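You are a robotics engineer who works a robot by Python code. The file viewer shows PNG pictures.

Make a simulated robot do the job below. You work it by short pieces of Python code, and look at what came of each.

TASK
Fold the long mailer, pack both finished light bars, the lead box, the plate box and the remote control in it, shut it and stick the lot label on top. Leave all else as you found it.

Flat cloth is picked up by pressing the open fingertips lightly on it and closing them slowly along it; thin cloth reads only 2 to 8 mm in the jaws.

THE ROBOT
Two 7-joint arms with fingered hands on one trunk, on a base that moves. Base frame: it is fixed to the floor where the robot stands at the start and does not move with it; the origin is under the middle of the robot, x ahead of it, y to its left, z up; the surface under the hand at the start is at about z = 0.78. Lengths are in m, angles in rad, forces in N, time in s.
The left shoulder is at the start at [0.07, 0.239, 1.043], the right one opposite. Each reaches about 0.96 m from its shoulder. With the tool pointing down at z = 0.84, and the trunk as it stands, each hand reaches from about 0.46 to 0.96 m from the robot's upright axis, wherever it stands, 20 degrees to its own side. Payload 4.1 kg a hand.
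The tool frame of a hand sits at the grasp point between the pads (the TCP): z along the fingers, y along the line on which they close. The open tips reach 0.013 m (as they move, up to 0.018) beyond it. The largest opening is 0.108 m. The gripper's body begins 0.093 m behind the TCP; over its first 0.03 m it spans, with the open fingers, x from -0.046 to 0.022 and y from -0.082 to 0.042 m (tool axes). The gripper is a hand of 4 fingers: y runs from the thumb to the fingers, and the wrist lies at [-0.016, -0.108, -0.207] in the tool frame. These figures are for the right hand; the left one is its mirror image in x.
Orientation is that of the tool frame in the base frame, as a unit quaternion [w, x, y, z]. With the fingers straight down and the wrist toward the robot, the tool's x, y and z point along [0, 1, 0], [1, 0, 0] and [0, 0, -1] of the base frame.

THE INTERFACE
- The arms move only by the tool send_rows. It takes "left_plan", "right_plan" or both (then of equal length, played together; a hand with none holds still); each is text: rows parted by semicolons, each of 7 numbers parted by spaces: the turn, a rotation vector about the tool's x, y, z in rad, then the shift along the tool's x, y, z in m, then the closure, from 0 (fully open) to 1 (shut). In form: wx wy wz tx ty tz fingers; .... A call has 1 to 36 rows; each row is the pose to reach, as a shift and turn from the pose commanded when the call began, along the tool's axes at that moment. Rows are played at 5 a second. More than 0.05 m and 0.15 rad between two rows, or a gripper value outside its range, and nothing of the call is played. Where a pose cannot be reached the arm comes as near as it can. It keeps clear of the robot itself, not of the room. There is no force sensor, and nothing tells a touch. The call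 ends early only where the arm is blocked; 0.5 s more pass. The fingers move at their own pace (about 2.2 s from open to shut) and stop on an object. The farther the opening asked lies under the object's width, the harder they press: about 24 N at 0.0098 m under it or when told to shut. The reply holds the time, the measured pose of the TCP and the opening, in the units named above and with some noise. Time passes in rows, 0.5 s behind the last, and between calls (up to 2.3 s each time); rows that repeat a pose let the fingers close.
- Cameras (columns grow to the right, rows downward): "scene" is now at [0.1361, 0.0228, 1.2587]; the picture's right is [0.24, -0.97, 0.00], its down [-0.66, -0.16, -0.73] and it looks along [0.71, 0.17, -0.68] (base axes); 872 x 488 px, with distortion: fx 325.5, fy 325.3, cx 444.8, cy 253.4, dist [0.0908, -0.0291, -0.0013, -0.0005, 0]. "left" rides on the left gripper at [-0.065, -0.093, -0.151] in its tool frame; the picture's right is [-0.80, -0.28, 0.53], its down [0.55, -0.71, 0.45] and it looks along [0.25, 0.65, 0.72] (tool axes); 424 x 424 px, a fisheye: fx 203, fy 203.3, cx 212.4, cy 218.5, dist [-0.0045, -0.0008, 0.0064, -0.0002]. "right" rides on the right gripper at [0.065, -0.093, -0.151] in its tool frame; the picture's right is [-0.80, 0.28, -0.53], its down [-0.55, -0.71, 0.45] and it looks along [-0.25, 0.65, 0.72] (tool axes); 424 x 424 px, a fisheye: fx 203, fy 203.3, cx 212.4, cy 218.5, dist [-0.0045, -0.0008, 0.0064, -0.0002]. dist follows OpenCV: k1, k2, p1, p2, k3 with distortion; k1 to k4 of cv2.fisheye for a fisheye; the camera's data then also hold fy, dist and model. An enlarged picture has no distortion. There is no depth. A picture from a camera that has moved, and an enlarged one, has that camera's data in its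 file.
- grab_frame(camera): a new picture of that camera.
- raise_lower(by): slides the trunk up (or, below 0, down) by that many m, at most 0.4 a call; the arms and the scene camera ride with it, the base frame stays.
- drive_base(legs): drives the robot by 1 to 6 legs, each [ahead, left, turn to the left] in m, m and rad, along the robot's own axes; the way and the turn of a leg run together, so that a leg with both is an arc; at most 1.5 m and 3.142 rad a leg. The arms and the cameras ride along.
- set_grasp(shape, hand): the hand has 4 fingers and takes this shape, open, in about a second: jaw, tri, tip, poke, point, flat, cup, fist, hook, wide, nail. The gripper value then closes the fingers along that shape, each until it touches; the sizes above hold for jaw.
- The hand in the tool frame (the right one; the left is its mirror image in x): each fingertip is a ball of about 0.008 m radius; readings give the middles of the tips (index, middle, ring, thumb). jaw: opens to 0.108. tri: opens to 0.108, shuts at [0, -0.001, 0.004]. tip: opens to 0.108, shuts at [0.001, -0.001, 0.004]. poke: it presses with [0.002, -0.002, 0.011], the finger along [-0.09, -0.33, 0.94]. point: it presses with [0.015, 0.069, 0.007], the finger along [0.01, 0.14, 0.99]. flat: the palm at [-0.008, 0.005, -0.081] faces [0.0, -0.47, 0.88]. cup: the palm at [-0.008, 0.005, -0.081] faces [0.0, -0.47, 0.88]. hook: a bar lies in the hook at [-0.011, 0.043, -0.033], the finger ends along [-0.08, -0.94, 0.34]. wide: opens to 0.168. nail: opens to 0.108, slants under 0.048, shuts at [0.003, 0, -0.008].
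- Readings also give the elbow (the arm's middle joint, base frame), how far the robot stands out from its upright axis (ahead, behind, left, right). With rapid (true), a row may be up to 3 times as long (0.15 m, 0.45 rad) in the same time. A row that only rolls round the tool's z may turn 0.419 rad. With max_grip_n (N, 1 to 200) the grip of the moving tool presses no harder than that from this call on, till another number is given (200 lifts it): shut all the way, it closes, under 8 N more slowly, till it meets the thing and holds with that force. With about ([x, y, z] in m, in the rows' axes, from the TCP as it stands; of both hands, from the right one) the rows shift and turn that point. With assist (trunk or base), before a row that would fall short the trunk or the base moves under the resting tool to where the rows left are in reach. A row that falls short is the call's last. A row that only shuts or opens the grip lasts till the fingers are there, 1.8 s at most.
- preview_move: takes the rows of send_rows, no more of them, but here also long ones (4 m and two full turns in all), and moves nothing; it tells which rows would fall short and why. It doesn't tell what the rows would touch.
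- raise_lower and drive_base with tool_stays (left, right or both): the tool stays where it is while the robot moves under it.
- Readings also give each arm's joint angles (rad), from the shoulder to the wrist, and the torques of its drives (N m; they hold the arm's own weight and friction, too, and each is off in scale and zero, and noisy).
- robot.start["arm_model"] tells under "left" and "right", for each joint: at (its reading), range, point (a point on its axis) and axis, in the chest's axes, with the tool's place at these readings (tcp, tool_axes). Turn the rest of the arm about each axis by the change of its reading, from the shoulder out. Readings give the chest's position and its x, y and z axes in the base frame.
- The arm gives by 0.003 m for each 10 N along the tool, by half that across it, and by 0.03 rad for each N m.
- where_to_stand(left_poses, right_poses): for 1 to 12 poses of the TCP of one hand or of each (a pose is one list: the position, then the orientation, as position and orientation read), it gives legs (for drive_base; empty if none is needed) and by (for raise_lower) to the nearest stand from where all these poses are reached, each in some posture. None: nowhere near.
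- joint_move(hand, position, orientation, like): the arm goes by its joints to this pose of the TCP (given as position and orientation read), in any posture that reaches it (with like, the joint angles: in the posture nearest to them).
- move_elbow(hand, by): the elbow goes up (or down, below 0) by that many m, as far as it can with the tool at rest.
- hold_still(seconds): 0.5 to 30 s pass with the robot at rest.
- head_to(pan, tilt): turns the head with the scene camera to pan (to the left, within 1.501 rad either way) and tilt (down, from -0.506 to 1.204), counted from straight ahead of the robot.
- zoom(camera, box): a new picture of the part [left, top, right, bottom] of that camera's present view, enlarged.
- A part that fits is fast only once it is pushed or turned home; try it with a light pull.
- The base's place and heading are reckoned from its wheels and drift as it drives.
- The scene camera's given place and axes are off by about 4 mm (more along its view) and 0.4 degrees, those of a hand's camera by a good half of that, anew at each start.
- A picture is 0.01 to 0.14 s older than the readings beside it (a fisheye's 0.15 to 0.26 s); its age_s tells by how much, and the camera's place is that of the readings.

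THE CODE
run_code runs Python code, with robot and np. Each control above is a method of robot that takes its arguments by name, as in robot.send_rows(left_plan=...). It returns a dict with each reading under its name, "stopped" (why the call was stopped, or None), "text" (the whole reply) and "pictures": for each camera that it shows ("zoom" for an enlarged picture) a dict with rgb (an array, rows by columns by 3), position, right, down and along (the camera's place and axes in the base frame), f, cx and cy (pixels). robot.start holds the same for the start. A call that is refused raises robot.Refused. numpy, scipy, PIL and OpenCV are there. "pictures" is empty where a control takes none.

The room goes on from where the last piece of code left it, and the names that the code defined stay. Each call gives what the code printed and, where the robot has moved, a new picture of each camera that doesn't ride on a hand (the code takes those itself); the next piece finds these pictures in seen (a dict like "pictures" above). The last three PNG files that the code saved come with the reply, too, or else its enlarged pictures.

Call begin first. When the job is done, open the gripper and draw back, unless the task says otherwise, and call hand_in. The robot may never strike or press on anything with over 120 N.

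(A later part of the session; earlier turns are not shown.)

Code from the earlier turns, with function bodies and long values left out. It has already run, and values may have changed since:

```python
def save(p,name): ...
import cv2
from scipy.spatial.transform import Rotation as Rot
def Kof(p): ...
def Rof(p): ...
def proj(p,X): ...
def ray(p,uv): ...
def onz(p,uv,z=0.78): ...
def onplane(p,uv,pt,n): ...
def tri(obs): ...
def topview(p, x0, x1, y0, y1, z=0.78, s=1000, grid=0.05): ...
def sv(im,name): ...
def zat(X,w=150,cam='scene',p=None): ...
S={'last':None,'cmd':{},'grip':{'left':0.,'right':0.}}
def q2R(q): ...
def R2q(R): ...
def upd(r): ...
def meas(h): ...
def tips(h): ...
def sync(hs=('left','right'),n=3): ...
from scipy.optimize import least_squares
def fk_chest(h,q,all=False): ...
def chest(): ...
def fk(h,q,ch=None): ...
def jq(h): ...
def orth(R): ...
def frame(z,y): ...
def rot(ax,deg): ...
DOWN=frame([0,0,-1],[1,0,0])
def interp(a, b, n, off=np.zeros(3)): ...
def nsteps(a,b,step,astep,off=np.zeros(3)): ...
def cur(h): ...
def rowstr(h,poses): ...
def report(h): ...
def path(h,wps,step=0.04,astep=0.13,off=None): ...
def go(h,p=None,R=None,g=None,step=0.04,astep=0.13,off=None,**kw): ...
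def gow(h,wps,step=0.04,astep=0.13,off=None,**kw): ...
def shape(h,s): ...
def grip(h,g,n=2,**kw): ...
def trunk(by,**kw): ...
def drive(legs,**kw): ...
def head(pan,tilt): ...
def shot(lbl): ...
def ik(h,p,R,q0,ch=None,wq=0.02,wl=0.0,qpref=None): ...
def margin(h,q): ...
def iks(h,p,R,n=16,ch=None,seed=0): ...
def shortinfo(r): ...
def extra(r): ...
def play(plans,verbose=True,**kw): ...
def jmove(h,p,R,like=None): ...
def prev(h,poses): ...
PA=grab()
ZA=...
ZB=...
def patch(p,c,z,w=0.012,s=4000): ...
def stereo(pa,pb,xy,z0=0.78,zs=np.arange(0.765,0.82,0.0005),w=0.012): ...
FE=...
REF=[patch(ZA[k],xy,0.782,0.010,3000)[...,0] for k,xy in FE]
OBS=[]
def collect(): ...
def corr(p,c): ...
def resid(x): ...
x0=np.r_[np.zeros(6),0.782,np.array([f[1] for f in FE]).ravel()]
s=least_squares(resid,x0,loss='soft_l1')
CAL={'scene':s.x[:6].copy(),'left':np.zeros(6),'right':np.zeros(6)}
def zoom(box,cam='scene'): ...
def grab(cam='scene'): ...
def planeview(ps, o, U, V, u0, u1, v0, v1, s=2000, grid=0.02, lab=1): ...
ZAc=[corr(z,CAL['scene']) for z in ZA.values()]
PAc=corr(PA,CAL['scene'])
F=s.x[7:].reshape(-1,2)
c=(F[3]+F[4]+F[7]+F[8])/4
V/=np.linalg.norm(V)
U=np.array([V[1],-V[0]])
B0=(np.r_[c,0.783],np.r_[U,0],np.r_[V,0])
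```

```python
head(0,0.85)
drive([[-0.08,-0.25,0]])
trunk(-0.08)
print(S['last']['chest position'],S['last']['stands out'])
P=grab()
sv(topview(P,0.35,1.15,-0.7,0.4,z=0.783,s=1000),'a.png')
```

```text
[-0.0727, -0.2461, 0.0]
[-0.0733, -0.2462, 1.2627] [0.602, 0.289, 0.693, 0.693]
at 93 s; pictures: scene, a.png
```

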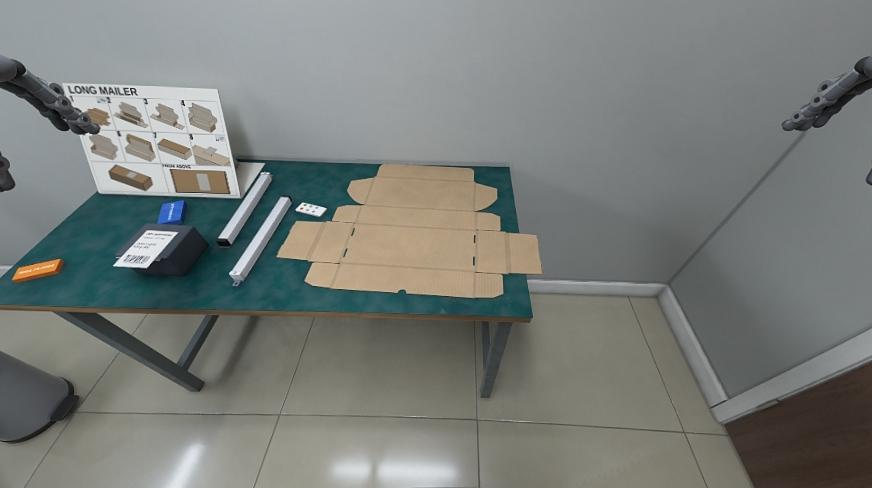

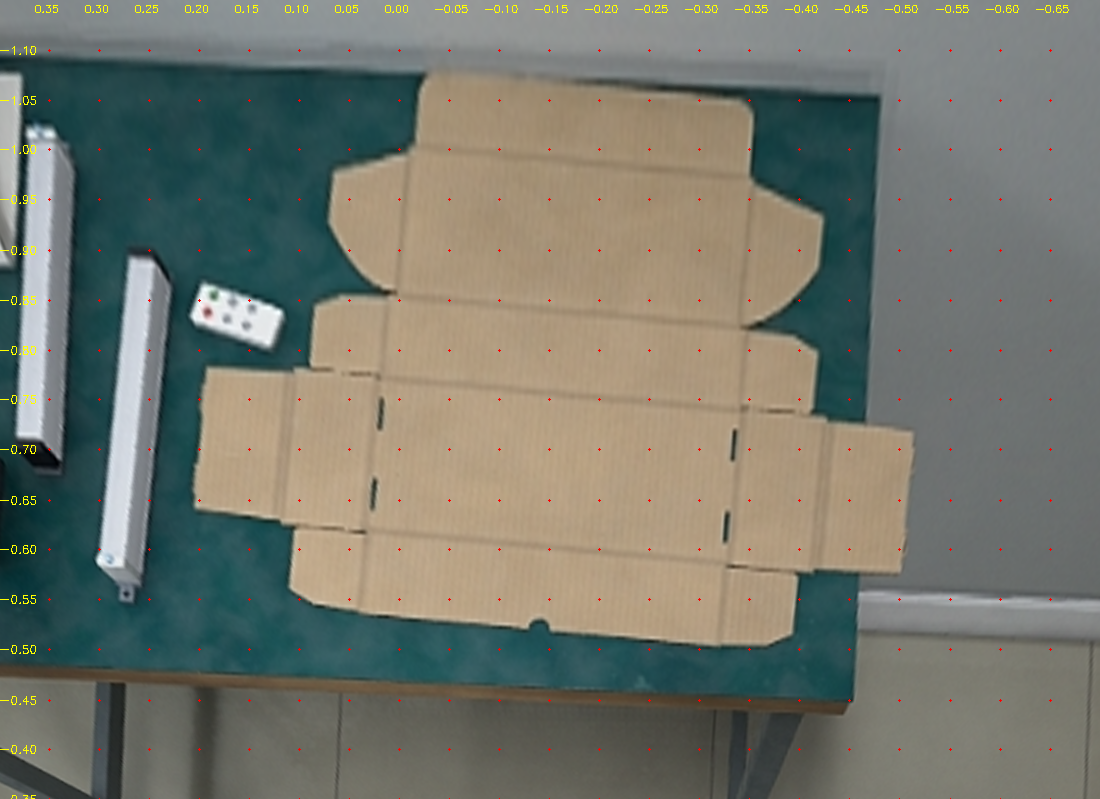

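```python
BOX={'x':0.677,'y':-0.154,'a':-5.2,'z':0.783}
ANG={k:0. for k in ['F','B','L','T','FL','FR','BL','BR','DL','DR','EL','ER','GL','GR','IL','IR']}
def BR_(): return rot('z',BOX['a'])
def bp(u,v,w=0.):   # mm in the box frame -> base
    return np.array([BOX['x'],BOX['y'],BOX['z']])+BR_()@np.array([u,v,w])/1000
def ib(X): return (np.array(X)-[BOX['x'],BOX['y'],BOX['z']])@BR_()*1000
def mir(P): return [(u,-v) for u,v in P]
earB=[(79.5,180),(79.5,248),(83.5,252),(141.5,252),(154.5,227),(157.5,180)]
earF=[(-u,v) for u,v in earB]
dust=[(162,172),(168,192),(180,211),(200,229),(225,245),(277,245),(303,172)]
endO=[(-77.5,183),(-77.5,266),(77.5,266),(77.5,183)]; endG=[(-73.5,266),(-73.5,272.5),(73.5,272.5),(73.5,266)]
endI=[(-73.5,272.5),(-70.5,353.5),(-55,353.5),(-53,356.5),(-28,356.5),(-26,353.5),(26,353.5),(28,356.5),(53,356.5),(55,353.5),(70.5,353.5),(73.5,272.5)]
PAN={'floor':(None,None,None,[(-76.5,-183),(-76.5,183),(76.5,183),(76.5,-183)]),
 'F':('floor',(-76.5,0),(0,1),[(-76.5,-180),(-159.5,-180),(-159.5,-10),(-149,0),(-159.5,10),(-159.5,180),(-76.5,180)]),
 'B':('floor',(76.5,0),(0,-1),[(76.5,-180),(159.5,-180),(159.5,180),(76.5,180)]),
 'L':('B',(159.5,0),(0,-1),[(159.5,-172),(309.5,-172),(309.5,172),(159.5,172)]),
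 'T':('L',(309.5,0),(0,-1),[(309.5,-167),(368,-167),(381,-161),(386,-149),(386,149),(381,161),(368,167),(309.5,167)]),
 'FL':('F',(0,180),(1,0),earF),'FR':('F',(0,-180),(-1,0),mir(earF)),'BL':('B',(0,180),(1,0),earB),'BR':('B',(0,-180),(-1,0),mir(earB)),
 'DL':('L',(0,172),(1,0),dust),'DR':('L',(0,-172),(-1,0),mir(dust)),
 'EL':('floor',(0,183),(1,0),endO),'GL':('EL',(0,266),(1,0),endG),'IL':('GL',(0,272.5),(1,0),endI),
 'ER':('floor',(0,-183),(-1,0),mir(endO)),'GR':('ER',(0,-266),(-1,0),mir(endG)),'IR':('GR',(0,-272.5),(-1,0),mir(endI))}
def panT(k,A=None):
    A=A or ANG
    par,pt,ax,_=PAN[k]
    if par is None: return np.eye(3),np.zeros(3)
    R,t=panT(par,A); Ri=rot([*ax,0],A[k]); p=np.array([*pt,-1.5])
    return R@Ri,R@(p-Ri@p)+t
def pp(k,u,v,w=0.,**a):  # flat coordinates on panel k (mm) -> base
    R,t=panT(k,{**ANG,**a}); return bp(*(R@np.array([u,v,w])+t))
def overlay(p,col=(255,0,0),keys=None,**a):
    im=p['rgb'].copy()
    for k in keys or PAN:
        P=np.array([pp(k,u,v,**a) for u,v in PAN[k][3]]); P=np.vstack([P,P[:1]])
        Q=np.vstack([np.linspace(P[i],P[i+1],8) for i in range(len(P)-1)])
        uv=proj(p,Q)
        if np.abs(uv).max()<5000: cv2.polylines(im,[(uv*16).astype(np.int32)],False,col,1,cv2.LINE_AA,4)
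    for su in(1,-1):
        for sv_ in(1,-1):
            uv=proj(p,[bp(su*u,sv_*v) for u,v in[(25,174.5),(56,174.5),(56,179),(25,179)]])
            if np.abs(uv).max()<5000: cv2.polylines(im,[(uv*16).astype(np.int32)],True,(255,255,0),1,cv2.LINE_AA,4)
    return im
def fitslots(p=None,which=((1,1),(-1,1),(1,-1),(-1,-1)),w=0.02,setit=True):
    p=p or grab(); src=[];dst=[]
    for su,s_ in which:
        c=bp(su*40.5,s_*176.75); z=zat(c,150,p=p)
        im=planeview(z,c,BR_()[:,0],BR_()[:,1],-w-0.012,w+0.012,-w,w,s=3000,grid=0).astype(np.float32)
        g=cv2.GaussianBlur(im[...,0],(0,0),1); T=np.ones((int(0.037*3000),int(0.0095*3000)),np.float32); T[9:-9,8:-8]=0
        m=cv2.matchTemplate(g,T,cv2.TM_CCOEFF_NORMED); r_,c_=np.unravel_index(m.argmax(),m.shape)
        du=-(r_-(m.shape[0]-1)/2)/3; dv=-(c_-(m.shape[1]-1)/2)/3
        print((su,s_),'%.2f %.1f %.1f'%(m.max(),du,dv),end=' | ')
        if m.max()>0.7: src.append([su*40.5,s_*176.75]); dst.append(bp(su*40.5+du,s_*176.75+dv)[:2])
    print()
    if len(src)>=2 and setit:
        fit2d(src,dst)
def fit2d(src,dst):
    src=np.array(src)/1000; dst=np.array(dst); a=src-src.mean(0); b=dst-dst.mean(0)
    th=np.arctan2((a[:,0]*b[:,1]-a[:,1]*b[:,0]).sum(),(a*b).sum()); R=rot('z',np.degrees(th))[:2,:2]; t=dst.mean(0)-R@src.mean(0)
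    BOX.update(x=float(t[0]),y=float(t[1]),a=float(np.degrees(th))); print(BOX,'res mm',np.round(np.linalg.norm(src@R.T+t-dst,axis=1)*1000,1))
fitslots()
sv(overlay(zat(bp(80,0),300)),'a.png')
def both(L,R,step=0.04,astep=0.13,offL=None,offR=None,**kw):
    a={}; ends={}
    for h,w,off in(('left',L,offL),('right',R,offR)):
        off=np.zeros(3) if off is None else np.array(off,float)
        c=cur(h); w=list(w)+[None]*(3-len(w)); R_=c[1] if w[1] is None else w[1]
        p=c[0]+c[1]@off if w[0] is None else np.array(w[0],float)
        ends[h]=(c,(p-R_@off,R_,c[2] if w[2] is None else w[2]),off)
    n=max(nsteps(c,e,step,astep,o) for c,e,o in ends.values())
    return play({h:interp(c,e,n,o) for h,(c,e,o) in ends.items()},**kw)
RL=rot('z',-25)@DOWN; RR=rot('z',25)@DOWN
print(prev('left',[(bp(10,120,80),RL,0.3)])); print(prev('right',[(bp(10,-80,80),RR,0.3)]))
```

```text
(1, 1) 0.92 1.5 -0.7 | (-1, 1) 0.92 1.5 -0.3 | (1, -1) 0.92 1.5 -0.7 | (-1, -1) 0.92 1.5 -0.7 | 
{'x': 0.6784409575928085, 'y': -0.15471688143615597, 'a': -5.205878403132478, 'z': 0.783} res mm [0.1 0.2 0.1 0.1]
every row is in reach
left fingertips at the last pose, as now bent (base frame): [[0.749, -0.073, 0.86], [0.758, -0.056, 0.86], [0.766, -0.04, 0.864], [0.646, -0.006, 0.861]]
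every row is in reach
right fingertips at the last pose, as now bent (base frame): [[0.732, -0.201, 0.86], [0.74, -0.219, 0.86], [0.748, -0.235, 0.864], [0.628, -0.268, 0.862]]
at 93 s; pictures: scene, a.png
```

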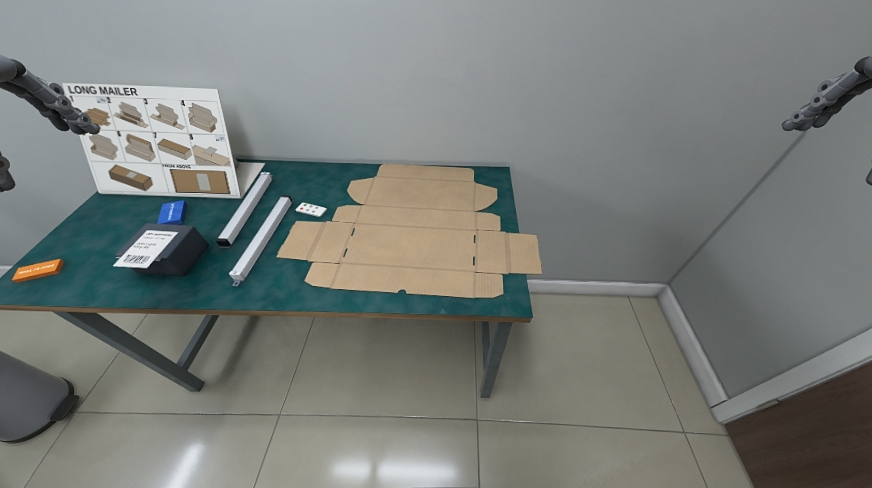

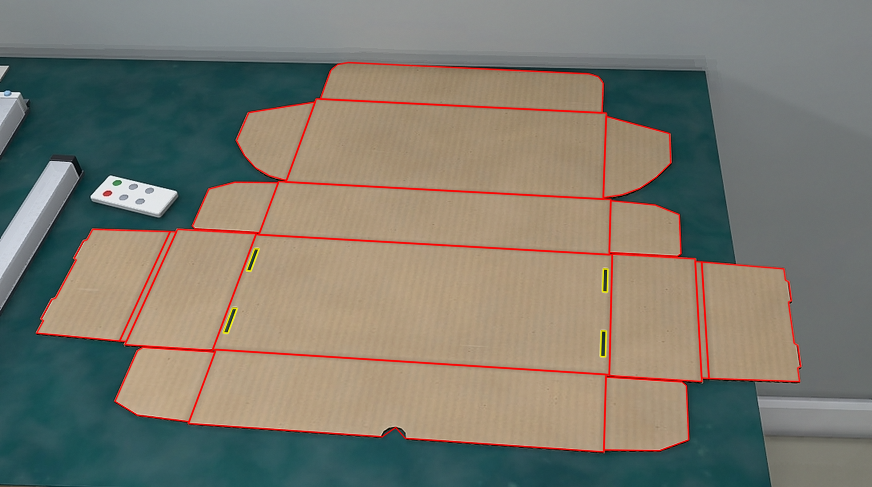

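```python
both((bp(10,130,150),RL,0.35),(bp(10,-60,150),RR,0.35))
both((bp(10,130,25),),(bp(10,-60,25),),step=0.025)
def tq(h): return np.array(S['last'][h+'_joint torques'])
def jac(h):
    q=jq(h); P,R,_=fk(h,q); J=np.zeros((6,7))
    for i in range(7):
        d=np.zeros(7); d[i]=1e-4; P2,R2,_=fk(h,q+d); J[:3,i]=(P2-P)/1e-4; J[3:,i]=Rot.from_matrix(R2@R.T).as_rotvec()/1e-4
    return J
T0={h:tq(h) for h in('left','right')}
for w in [19,16,14,12,10.5,9]:
    both((bp(10,130,w),),(bp(10,-60,w),),verbose=False)
    for h in('left','right'):
        print(w,h,'err',np.round((meas(h)[0]-S['cmd'][h][0])*1000,1),'tips w',np.round(ib(tips(h))[:,2]-8,1),'dtq',np.round(tq(h)-T0[h],1))
```

```text
{"left joints allow a turn about the tool's z of": [1.222, -2.269], "right joints allow a turn about the tool's z of": [1.396, -1.222]}
left p [ 0.6973 -0.0291  0.9336] err mm [-2.9 -2.9  0.6] deg [0.  0.  0.3] gap 0.0699 q [ 0.84  0.68 -0.71  1.49  0.85 -1.11  0.31]
right p [ 0.6823 -0.213   0.9335] err mm [-0.7  2.4  0.5] deg [ 0.  -0.  -0.3] gap 0.072 q [ 1.04  0.32 -0.97  1.36  0.63 -1.16  0.7 ]
{"left joints allow a turn about the tool's z of": [0.873, -1.396], "right joints allow a turn about the tool's z of": [1.222, -0.873]}
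left p [ 0.7007 -0.0309  0.8068] err mm [ 0.5 -4.7 -1.2] deg [-0.1 -0.1  0.3] gap 0.0699 q [ 0.75  0.56 -0.77  1.25  0.78 -0.88  0.22]
right p [ 0.6826 -0.214   0.8073] err mm [-0.4  1.4 -0.7] deg [-0.1  0.1  0.3] gap 0.072 q [ 0.93  0.23 -1.05  1.1   0.54 -0.91  0.66]
19 left err [-0.8 -4.4 -2.1] tips w [6.1 5.2 8.6 6.7] dtq [ 1.3  0.4  0.4  0.6 -0.1  0.   0. ]
19 right err [-1.8 -0.1  0. ] tips w [ 5.7  6.6 10.8  8. ] dtq [-1.  -0.2  0.   0.2 -0.  -0.  -0. ]
16 left err [-0.5 -3.5 -1.8] tips w [3.4 2.5 5.9 4. ] dtq [ 1.4 -0.2  0.3  0.5 -0.1  0.  -0. ]
16 right err [-2.7  0.5  0.6] tips w [3.3 4.2 8.4 5.6] dtq [-1.  -0.5 -0.4  0.   0.  -0.   0. ]
14 left err [-1.  -3.7  0.3] tips w [3.5 2.6 6.  4.1] dtq [-0.5 -0.5  0.5  0.5 -0.1  0.  -0. ]
14 right err [-2.3  0.4  1.8] tips w [2.5 3.4 7.6 4.8] dtq [-0.9  0.4 -0.2  0.5  0.  -0.  -0. ]
12 left err [ 0.2 -2.2  1.5] tips w [2.8 1.8 5.3 3.2] dtq [-1.4  0.5 -0.3  0.2 -0.1 -0.1 -0.1]
12 right err [-1.5  1.7  2.3] tips w [1.  1.9 6.1 3.3] dtq [-0.9 -0.7 -0.3  0.3 -0.1  0.  -0. ]
10.5 left err [-0.2 -2.2  2.7] tips w [2.5 1.6 5.2 2.9] dtq [-2.8 -0.7 -1.4 -0.1  0.4 -0.5 -0.1]
10.5 right err [-0.5 -0.2  2.5] tips w [-0.2  0.7  4.8  1.9] dtq [-2.2  0.9 -1.  -0.6  0.1 -0.2 -0. ]
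9 left err [ 0.4 -2.6  4.3] tips w [2.8 2.6 5.5 2.8] dtq [-3.9 -0.6 -2.3 -0.6  0.3 -0.5  0. ]
9 right err [-0.9 -0.6  3.9] tips w [1.3 1.3 5.1 1.5] dtq [-3.8  0.1 -1.8 -1.   0.6 -0.5 -0.1]
at 103 s; pictures: scene
```

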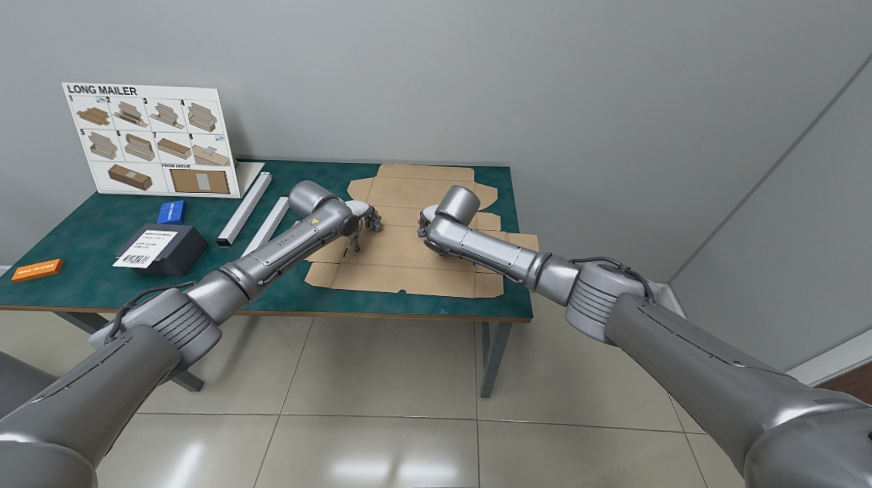

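```python
def slide(dx,dy,da=0,step=0.012,hs=('left','right')):
    c=np.array([BOX['x'],BOX['y'],0]); Rz=rot('z',da); d=np.array([dx,dy,0])
    t={h:(Rz@(S['cmd'][h][0]-c)+c+d,Rz@S['cmd'][h][1]) if h in hs else (None,) for h in('left','right')}
    if len(hs)==2: both(t['left'],t['right'],step=step)
    else: go(hs[0],*t[hs[0]],step=step)
    BOX['x']+=dx;BOX['y']+=dy;BOX['a']+=da
slide(-0.025,-0.03)
sv(overlay(zat(bp(80,0),330)),'a.png')
```

```text
{"left joints allow a turn about the tool's z of": [1.047, -1.92], "right joints allow a turn about the tool's z of": [1.396, -1.047]}
left p [ 0.6738 -0.0583  0.7957] err mm [-1.4 -2.1  3.7] deg [-0.2 -0.4 -0.3] gap 0.0703 q [ 0.69  0.54 -0.78  1.34  0.67 -0.9   0.3 ]
right p [ 0.6571 -0.2451  0.7957] err mm [-0.9  0.3  3.7] deg [ 0.1 -0.2  0.3] gap 0.0695 q [ 0.85  0.32 -1.05  1.26  0.49 -0.92  0.7 ]
at 105 s; pictures: scene, a.png
```

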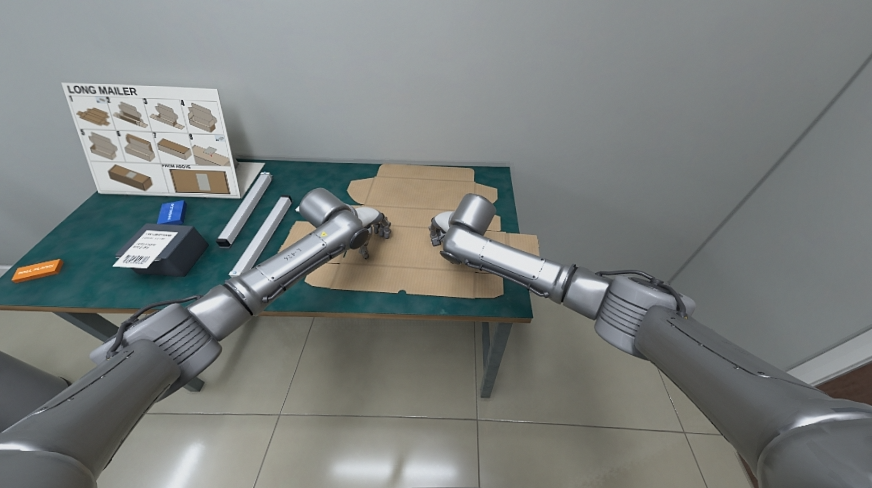

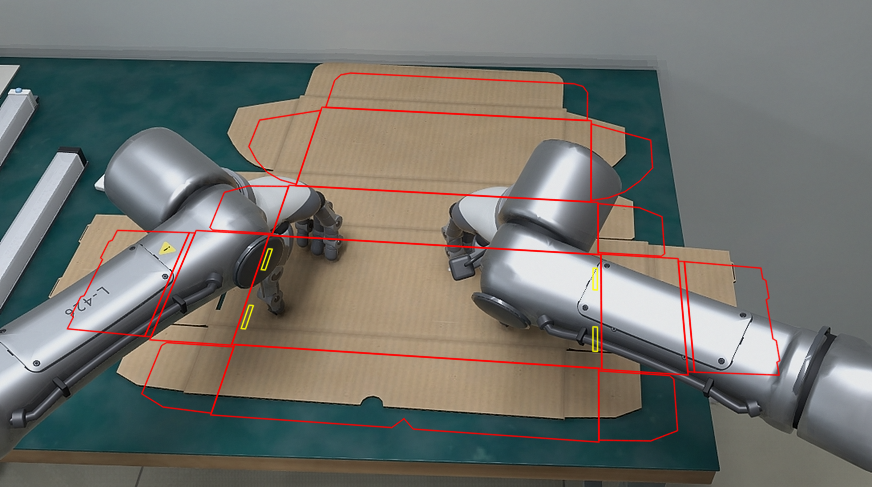

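```python
BOX['x']+=0.025;BOX['y']+=0.03
both((S['cmd']['left'][0]+[0,0,0.06],),(S['cmd']['right'][0]+[0,0,0.06],),verbose=False)
shape('left','flat');shape('right','flat')
print(S['last']['left_fingertips'],S['last']['right_fingertips'])
oL=np.array([0.0116,0.109,-0.0156]); oR=oL*[-1,1,1]
RLf=rot('z',-20)@rot('y',8)@DOWN; RRf=rot('z',20)@rot('y',8)@DOWN
both((bp(50,120,40),RLf),(bp(50,-60,40),RRf),offL=oL,offR=oR,verbose=False)
both((bp(50,120,20),RLf),(bp(50,-60,20),RRf),offL=oL,offR=oR,verbose=False)
T0={h:tq(h) for h in('left','right')}
for w in [14,10,7,4,1]:
    both((bp(50,120,w),),(bp(50,-60,w),),offL=oL,offR=oR,verbose=False)
    for h in('left','right'):
        print(w,h,'err',np.round((meas(h)[0]-S['cmd'][h][0])*1000,1),'tips w',np.round(ib(tips(h))[:,2]-8,1),'dtq',np.round(tq(h)-T0[h],1))
slide(-0.02,-0.02)
sv(overlay(zat(bp(80,0),330)),'a.png')
```

```text
[[-0.0124, 0.101, -0.0222], [0.0121, 0.1143, -0.0217], [0.0348, 0.1048, -0.0257], [-0.0136, 0.0533, -0.0307]] [[0.0118, 0.0986, -0.0206], [-0.0111, 0.1067, -0.0138], [-0.034, 0.0986, -0.0194], [0.0131, 0.0498, -0.0266]]
14 left err [-1.8 -1.7  0.4] tips w [12.4 11.5 16.5 29.2] dtq [-0.2 -0.1  0.3  0.5  0.  -0.1  0. ]
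14 right err [-2.7  0.7  1.7] tips w [19.9 12.6 14.7 29.8] dtq [-1.1 -0.4  0.1  0.2 -0.1  0.1  0.1]
10 left err [-1.  -0.6  1.2] tips w [10.4  8.2 13.4 25.9] dtq [ 0.  -0.4 -0.3  0.   0.1 -0.1  0.1]
10 right err [-1.8  0.8  1. ] tips w [15.3  8.  10.2 25.2] dtq [-1.  -0.6 -0.2  0.5 -0.2  0.2  0.1]
7 left err [-1.3 -2.5 -0.4] tips w [ 5.8  3.6  8.8 21.3] dtq [-0.4 -0.5 -0.2 -0.  -0.  -0.   0.1]
7 right err [-1.7 -0.   0.9] tips w [12.2  4.9  7.1 22.1] dtq [-0.7 -0.4 -0.6  0.2 -0.1  0.1  0. ]
4 left err [-1.6 -2.1  0.3] tips w [ 3.5  1.3  6.5 19. ] dtq [ 0.3 -0.5 -0.2 -0.4  0.2 -0.1  0. ]
4 right err [ 0.3 -0.7  2. ] tips w [10.2  2.9  5.  20.1] dtq [-0.7 -0.4 -0.4  0.3 -0.2  0.1  0.1]
1 left err [-0.2 -0.9  0.9] tips w [ 1.3 -0.9  4.4 16.7] dtq [-0.9 -0.2  0.1 -0.1  0.1 -0.1  0. ]
1 right err [-1.1  0.1  2.8] tips w [ 8.3  1.   3.2 18.1] dtq [-0.7 -0.4 -0.4  0.2 -0.   0.1  0. ]
{"left joints allow a turn about the tool's z of": [1.396, -2.094], "right joints allow a turn about the tool's z of": [1.745, -1.396]}
left p [ 0.612  -0.0343  0.7844] err mm [ 0.3 -1.3  0.7] deg [ 0.  -0.3 -0.1] gap 0.0001 q [ 0.61  0.61 -0.78  1.52  0.64 -1.09  0.46]
right p [ 0.5944 -0.2665  0.7853] err mm [-1.  -0.7  1.6] deg [ 0.1 -0.1  0. ] gap 0.0001 q [ 0.78  0.36 -1.04  1.45  0.49 -1.16  0.8 ]
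at 114 s; pictures: scene, a.png
```

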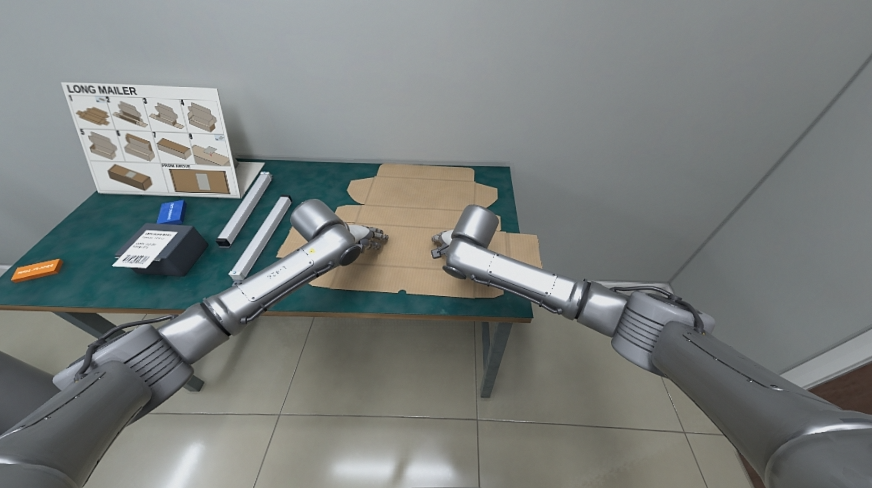

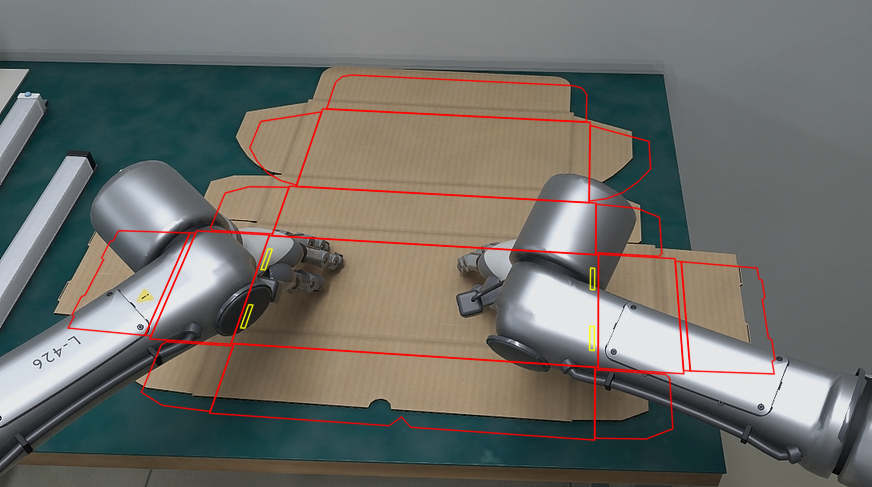

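```python
BOX['x']+=0.02;BOX['y']+=0.02
def dz(hs,d,**kw):
    if len(hs)==2: both((S['cmd']['left'][0]+[0,0,d],),(S['cmd']['right'][0]+[0,0,d],),verbose=False,**kw)
    else: go(hs[0],S['cmd'][hs[0]][0]+[0,0,d],verbose=False,**kw)
LR=('left','right')
def stat(hs=LR):
    for h in hs:
        print(h,'err',np.round((meas(h)[0]-S['cmd'][h][0])*1000,1),'tips w',np.round(ib(tips(h))[:,2]-8,1),'dtq',np.round(tq(h)-T0[h],1))
for i in range(3):
    dz(LR,-0.003); stat()
print(S['last']['left_fingertips'],S['last']['right_fingertips'])
slide(-0.015,-0.015); stat()
sv(overlay(zat(bp(80,0),330)),'a.png')
```

```text
left err [-0.4 -2.1  0.3] tips w [-1.3 -3.5  2.1 13.6] dtq [-2.3 -1.3 -1.8 -0.   0.5 -0.4  0. ]
right err [-0.7  1.3  2.6] tips w [ 5.5 -2.3  0.4 15.1] dtq [-2.6 -0.8 -0.6 -0.2  0.   0.2  0. ]
left err [-1.4 -2.8  3.1] tips w [-0.7 -3.2  2.9 13.9] dtq [-3.3 -1.8 -1.9 -1.   0.6 -0.3  0. ]
right err [-2.  -1.2  3.1] tips w [ 3.7 -2.8 -1.5 12.9] dtq [-3.3 -0.3 -1.2 -0.5  0.3  0.1  0. ]
left err [-0.7 -2.5  3.3] tips w [-3.3 -3.9  0.2 11.2] dtq [-4.  -2.3 -2.7 -0.9  0.8 -0.4  0. ]
right err [-1.4 -1.5  5.5] tips w [ 4.1 -1.7 -1.4 12.8] dtq [-4.2 -0.1 -1.6 -1.5  0.5 -0.1  0. ]
[[-0.0116, 0.1009, -0.0218], [0.0114, 0.1158, -0.0229], [0.0348, 0.1048, -0.0257], [-0.0136, 0.0533, -0.0307]] [[0.0121, 0.1036, -0.0273], [-0.0112, 0.1165, -0.023], [-0.0351, 0.1022, -0.0215], [0.0142, 0.0528, -0.0301]]
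{"left joints allow a turn about the tool's z of": [1.571, -2.269], "right joints allow a turn about the tool's z of": [1.92, -1.571]}
left p [ 0.598  -0.0507  0.7788] err mm [ 1.3 -2.7  4.1] deg [-0.3 -1.2  0.5] gap 0.0001 q [ 0.58  0.59 -0.79  1.56  0.57 -1.09  0.51]
right p [ 0.58   -0.2804  0.7789] err mm [-0.4  0.4  4.2] deg [ 0.4 -1.1  0.2] gap 0.0001 q [ 0.74  0.41 -1.06  1.51  0.46 -1.14  0.83]
left err [ 1.3 -2.7  4.1] tips w [-1.8 -3.   1.1 12. ] dtq [-4.9 -2.5 -4.3 -0.2  1.4 -0.9 -0.1]
right err [-0.4  0.4  4.2] tips w [ 2.7 -2.6 -1.9 11.5] dtq [-5.2  0.9 -2.  -2.6  0.9 -1.   0. ]
at 117 s; pictures: scene, a.png
```

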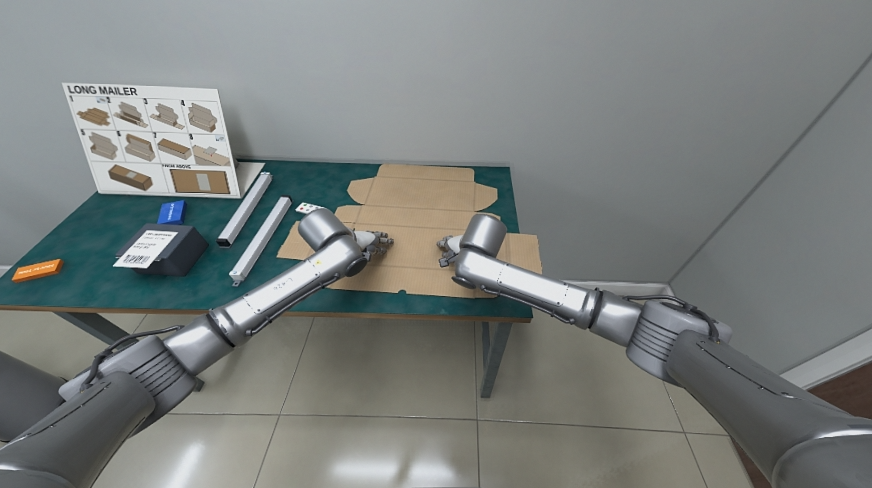

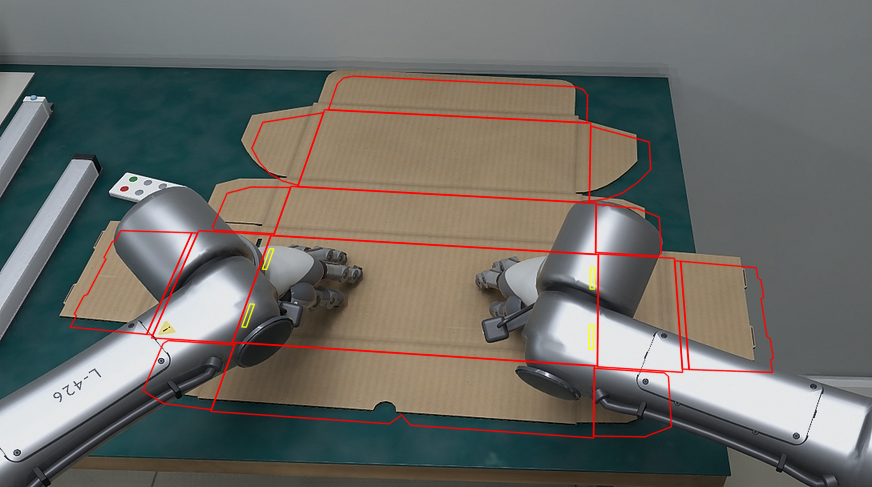

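```python
BOX['x']+=0.015;BOX['y']+=0.015
dz(LR,0.15)
shape('left','jaw');shape('right','jaw')
both(([0.5,0.15,1.0],DOWN),([0.52,-0.68,1.0],rot('z',40)@DOWN))
fitslots()
def ikpath(h,poses,q0,ch=None):
    qs=[];q=np.array(q0); worst=(0,0)
    for p,R in poses:
        q,ep,ea=ik(h,p,R,q,ch,wq=0.05); qs.append(q); worst=(max(worst[0],ep),max(worst[1],ea))
    return np.array(qs),worst
def options(h,poses,n=14,ch=None,show=6):
    out=[]
    for q in iks(h,poses[0][0],poses[0][1],n,ch):
        qs,w=ikpath(h,poses,q,ch)
        m=min(margin(h,x).min() for x in qs); out.append((m-(10 if w[0]>0.003 or w[1]>0.02 else 0),qs,w))
    out.sort(key=lambda t:-t[0])
    for m,qs,w in out[:show]: print('m %.2f'%m,np.round(qs[0],2),'->',np.round(qs[-1],2),'elbow',np.round(fk(h,qs[0],ch)[2][3],2))
    return out
Ub,Vb=BR_()[:,0],BR_()[:,1]
Rpin=frame(Vb,[0,0,-1])
p0=bp(-15,-334,-1.5)
print(jq('right'))
o=options('right',[(p0-0.06*Vb,Rpin),(p0,Rpin),(p0+[-0.03,-0.09,0],Rpin),(p0+[-0.06,-0.18,0],Rpin)])
Rpin2=frame(Vb,[0,0,1])
o2=options('right',[(p0-0.06*Vb,Rpin2),(p0,Rpin2),(p0+[-0.03,-0.09,0],Rpin2),(p0+[-0.06,-0.18,0],Rpin2)])
```

```text
{"left joints allow a turn about the tool's z of": [3.84, -1.92], "right joints allow a turn about the tool's z of": [2.793, -2.967]}
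left p [0.4979 0.1492 0.9994] err mm [-2.1 -0.8 -0.6] deg [ 0.1 -0.1 -0.2] gap 0.1062 q [ 0.28  1.1  -0.27  2.21  0.77 -1.38  0.77]
right p [ 0.5165 -0.6799  0.9979] err mm [-3.5  0.1 -2.1] deg [0.2 0.1 0.2] gap 0.1065 q [ 0.43  1.38 -0.42  1.91  1.54 -0.97 -0.2 ]
(1, 1) 0.93 0.2 -0.0 | (-1, 1) 0.92 0.2 0.3 | (1, -1) 0.92 0.2 -0.0 | (-1, -1) 0.92 0.2 -0.0 | 
{'x': 0.6786144980048383, 'y': -0.15464901430409098, 'a': -5.211756806264972, 'z': 0.783} res mm [0.1 0.2 0.1 0.1]
[ 0.428  1.375 -0.422  1.909  1.543 -0.972 -0.201]
at 123 s; pictures: scene, 345_zoom.png, 346_zoom.png, 347_zoom.png
```

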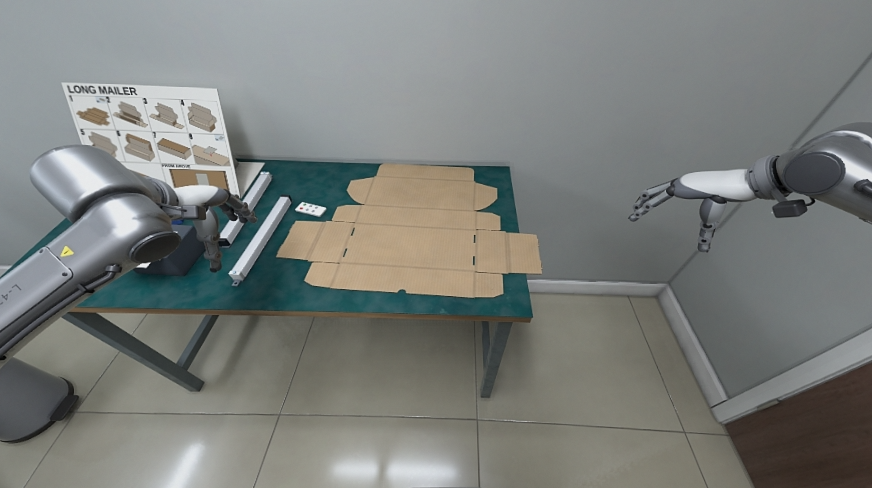

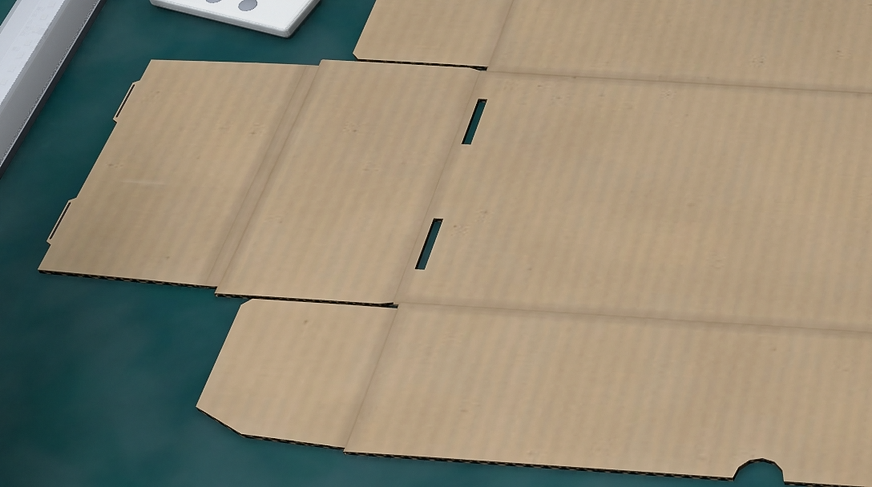

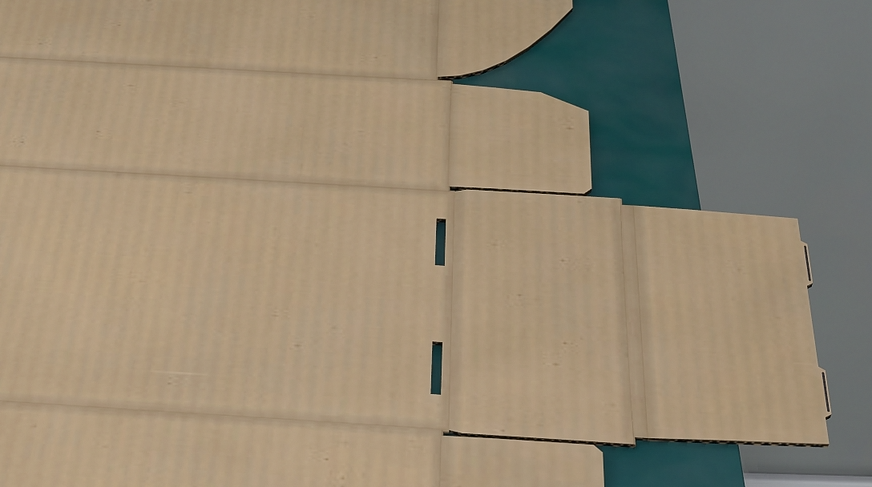

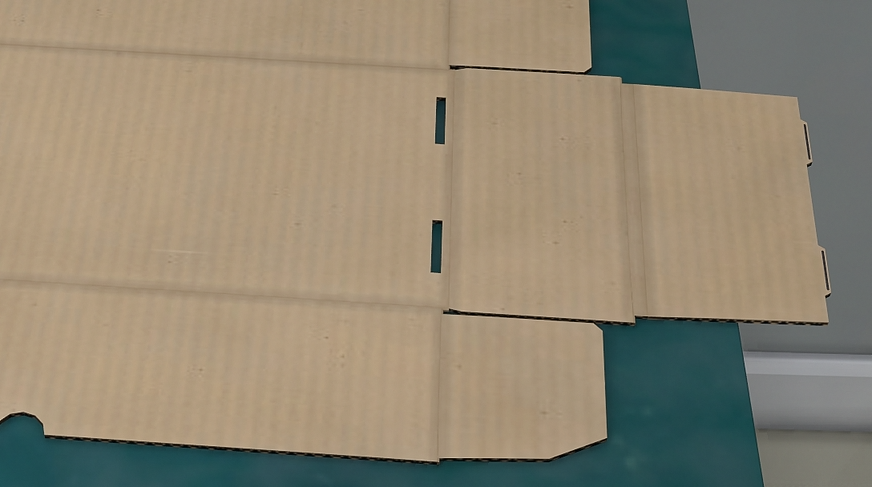

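```python
def CH(x,y,z,a=0): return (np.array([x,y,z]),rot('z',a))
for ch in [CH(0.08,-0.42,1.2),CH(0.08,-0.42,1.1)]:
    print(ch[0])
    o=options('right',[(p0-0.06*Vb,Rpin),(p0,Rpin),(p0+[-0.03,-0.09,0],Rpin),(p0+[-0.06,-0.18,0],Rpin)],ch=ch,show=4)
    print('fingers on top')
    o2=options('right',[(p0-0.06*Vb,Rpin2),(p0,Rpin2),(p0+[-0.03,-0.09,0],Rpin2),(p0+[-0.06,-0.18,0],Rpin2)],ch=ch,show=4)
head(-0.9,0.7); save(grab(),'a.png'); head(0,1.2)
```

```text
[ 0.08 -0.42  1.2 ]
m 1.04 [ 0.46  0.87 -0.91  1.42 -1.11  0.83 -1.53] -> [ 0.25  1.06 -0.77  1.46 -0.97  0.95 -1.75] elbow [ 0.32 -0.92  0.98]
m 1.03 [ 0.49  0.89 -0.97  1.43 -1.06  0.8  -1.55] -> [ 0.27  1.08 -0.83  1.47 -0.92  0.91 -1.78] elbow [ 0.33 -0.93  0.99]
m 1.03 [ 0.51  0.9  -1.01  1.43 -1.03  0.78 -1.56] -> [ 0.29  1.1  -0.87  1.47 -0.89  0.9  -1.8 ] elbow [ 0.33 -0.93  0.99]
m 0.97 [ 0.4   0.81 -0.77  1.41 -1.24  0.93 -1.48] -> [ 0.19  0.99 -0.62  1.44 -1.1   1.04 -1.7 ] elbow [ 0.31 -0.91  0.96]
fingers on top
m 0.05 [ 0.54  0.37 -1.15  0.51  0.23  1.84  0.7 ] -> [ 0.43  0.58 -1.11  0.63  0.21  1.96  0.72] elbow [ 0.37 -0.75  0.9 ]
m 0.05 [ 0.53  0.34 -1.06  0.48  0.15  1.85  0.73] -> [ 0.41  0.55 -1.02  0.61  0.14  1.96  0.76] elbow [ 0.37 -0.75  0.89]
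m 0.03 [ 0.51  0.25 -0.67  0.37 -0.21  1.91  0.82] -> [ 0.38  0.5  -0.82  0.56 -0.02  1.98  0.83] elbow [ 0.37 -0.72  0.89]
m 0.03 [ 0.68  0.46 -1.71  0.66  0.71  1.86  0.5 ] -> [ 0.54  0.66 -1.55  0.73  0.54  1.98  0.55] elbow [ 0.4  -0.78  0.93]
[ 0.08 -0.42  1.1 ]
m 0.84 [ 0.47  0.93 -0.71  1.62 -1.25  0.97 -1.25] -> [ 0.2   1.12 -0.53  1.65 -1.08  1.07 -1.5 ] elbow [ 0.32 -0.94  0.9 ]
m 0.84 [ 0.49  0.96 -0.77  1.62 -1.21  0.93 -1.26] -> [ 0.23  1.15 -0.58  1.66 -1.04  1.03 -1.52] elbow [ 0.33 -0.95  0.91]
m 0.83 [ 0.56  1.02 -0.9   1.63 -1.11  0.84 -1.31] -> [ 0.29  1.23 -0.72  1.67 -0.93  0.95 -1.58] elbow [ 0.34 -0.96  0.93]
m 0.82 [ 0.57  1.03 -0.93  1.63 -1.09  0.82 -1.32] -> [ 0.3   1.24 -0.76  1.68 -0.91  0.93 -1.6 ] elbow [ 0.34 -0.96  0.94]
fingers on top
m 0.39 [ 0.43  0.59 -0.91  1.14  0.1   1.45  0.81] -> [ 0.29  0.79 -0.85  1.19  0.12  1.62  0.85] elbow [ 0.33 -0.84  0.81]
m 0.39 [ 0.4   0.55 -0.81  1.11  0.01  1.45  0.87] -> [ 0.26  0.74 -0.75  1.17  0.04  1.62  0.91] elbow [ 0.32 -0.83  0.8 ]
m 0.32 [ 0.32  0.34 -0.39  1.02 -0.4   1.54  1.11] -> [ 0.19  0.51 -0.31  1.08 -0.33  1.69  1.17] elbow [ 0.3  -0.77  0.76]
m 0.29 [ 0.69  0.77 -1.5   1.25  0.59  1.53  0.47] -> [ 0.59  0.97 -1.51  1.29  0.54  1.72  0.49] elbow [ 0.39 -0.88  0.89]
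at 127 s; pictures: scene, a.png
```

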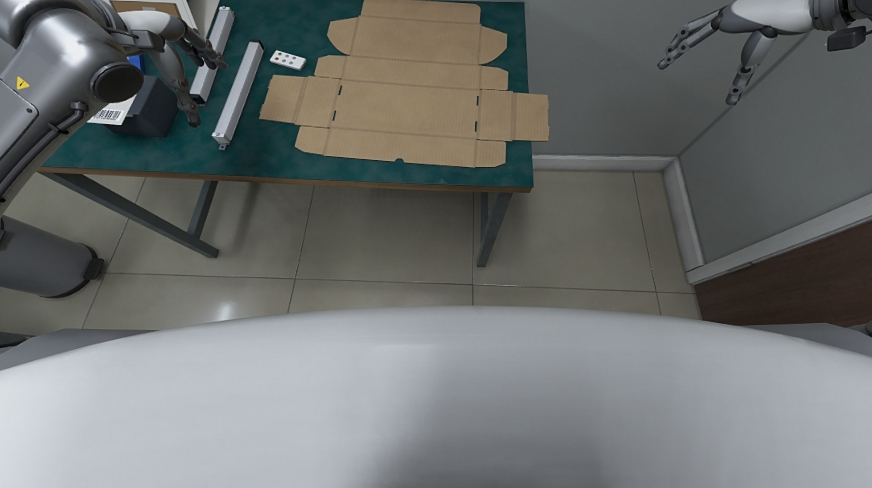

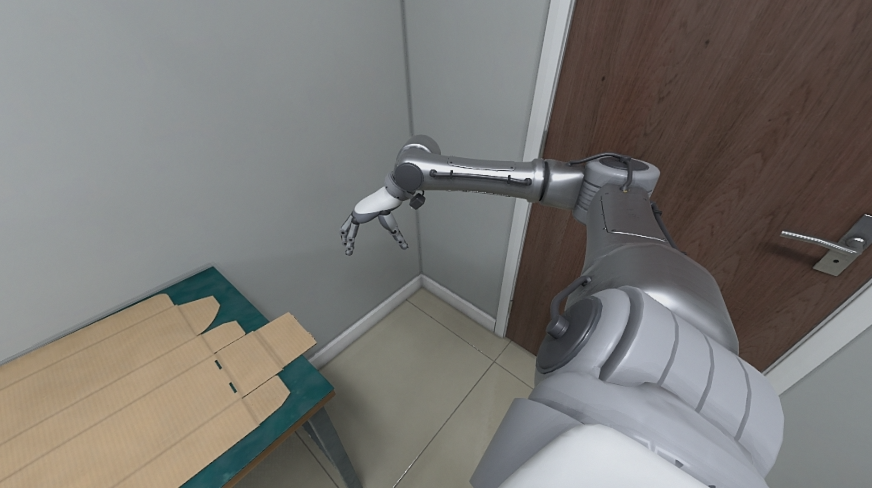

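```python
head(-0.9,0.7); p=grab()
print(onz(p,[(420,287),(500,337),(320,368)],0.0))
print(tri([(p,(420,287))]) if False else '')
head(0,0.85)
```

```text
[[ 1.0213 -1.3355  0.    ]
 [ 0.4415 -1.3216  0.    ]
 [ 1.0491 -0.631   0.    ]]
at 130 s; pictures: scene
```

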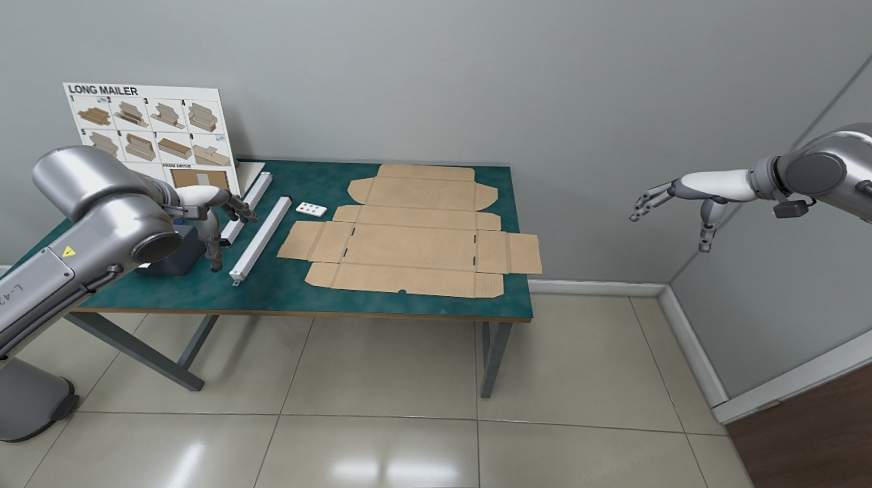

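```python
drive([[0.15,-0.17,0]])
trunk(-0.05)
head(0.2,0.9)
fitslots()
Ub,Vb=BR_()[:,0],BR_()[:,1]
Rpin=frame(Vb,[0,0,-1]); p0=bp(-15,-334,-1.5)
jmove('right',p0-0.16*Vb+[0,0,0.15],Rpin,like=[0.46,0.95,-0.85,1.55,-1.1,0.85,-1.5])
go('right',p0-0.07*Vb,Rpin,0.55)
sv(overlay(zat(bp(0,-330),330)),'a.png')
```

```text
[0.0721, -0.4117, -0.003]
(1, 1) 0.94 -1.5 1.0 | (-1, 1) 0.93 -1.5 1.3 | (1, -1) 0.91 -2.5 1.0 | (-1, -1) 0.91 -2.5 1.0 | 
{'x': 0.6767211731170688, 'y': -0.1533884858512333, 'a': -5.371561870188172, 'z': 0.783} res mm [0.  0.1 0.  0.2]
right p [ 0.6157 -0.6441  0.9302] err mm [ 0.2 -0.3 -1.3] deg [0.2 0.1 0.1] gap 0.1064 q [ 0.43  1.19 -0.72  1.62 -0.95  1.   -1.48]
{"right joints allow a turn about the tool's z of": [1.571, -1.222]}
right p [ 0.6249 -0.5566  0.7814] err mm [ 0.9 -2.4 -0.1] deg [ 0.3 -0.   0. ] gap 0.0492 q [ 0.43  0.86 -0.87  1.38 -1.1   0.88 -1.59]
at 141 s; pictures: scene, a.png
```

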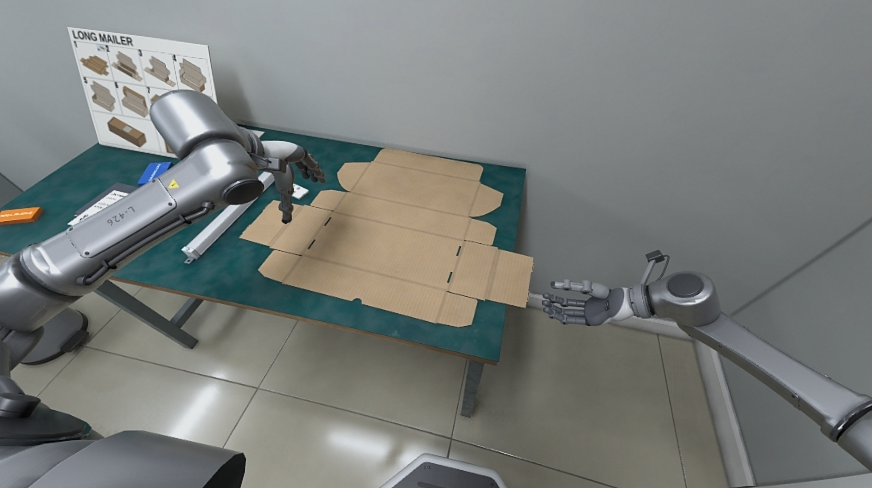

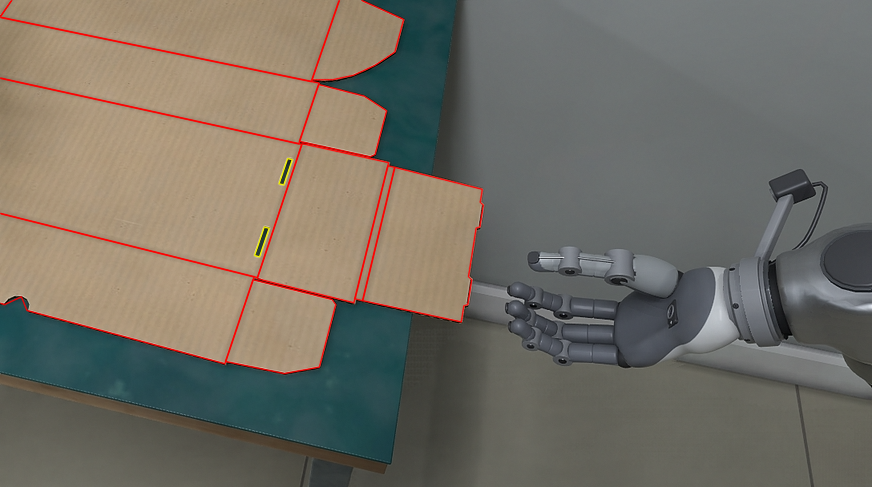

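```python
go('right',bp(-10,-333,-1),Rpin,0.55,step=0.02,verbose=False)
grip('right',1.0,n=3,max_grip_n=20)
print(S['last']['right_fingertips'])
d=np.array([-0.33,-0.944,0])
go('right',S['cmd']['right'][0]+d*0.05,step=0.01)
fitslots(w=0.07)
sv(overlay(zat(bp(50,-100),440)),'a.png')
```

```text
{"right joints allow a turn about the tool's z of": [1.571, -1.222]}
right p [ 0.6382 -0.4839  0.78  ] err mm [ 2.6  0.1 -2. ] deg [ 0.1 -0.   0.2] gap 0.0 q [ 0.51  0.76 -0.94  1.37 -1.19  0.8  -1.46]
[[0.0084, 0.0018, 0.0033], [-0.01, 0.0032, 0.0029], [-0.0266, 0.003, 0.0018], [0.0009, -0.0108, 0.0027]]
{"right joints allow a turn about the tool's z of": [1.745, -1.222]}
right p [ 0.6198 -0.5303  0.7822] err mm [0.7 0.9 0.2] deg [-0.  -0.1  0.1] gap 0.0 q [ 0.44  0.84 -0.89  1.42 -1.15  0.83 -1.52]
(1, 1) 0.92 -17.5 -47.3 | (-1, 1) 0.93 -17.5 -47.7 | (1, -1) 0.91 -14.8 -47.3 | (-1, -1) 0.91 -14.5 -48.0 | 
{'x': 0.6562539948696133, 'y': -0.19925723160266093, 'a': -4.917762877488887, 'z': 0.783} res mm [0.1 0.2 0.2 0.2]
at 147 s; pictures: scene, a.png
```

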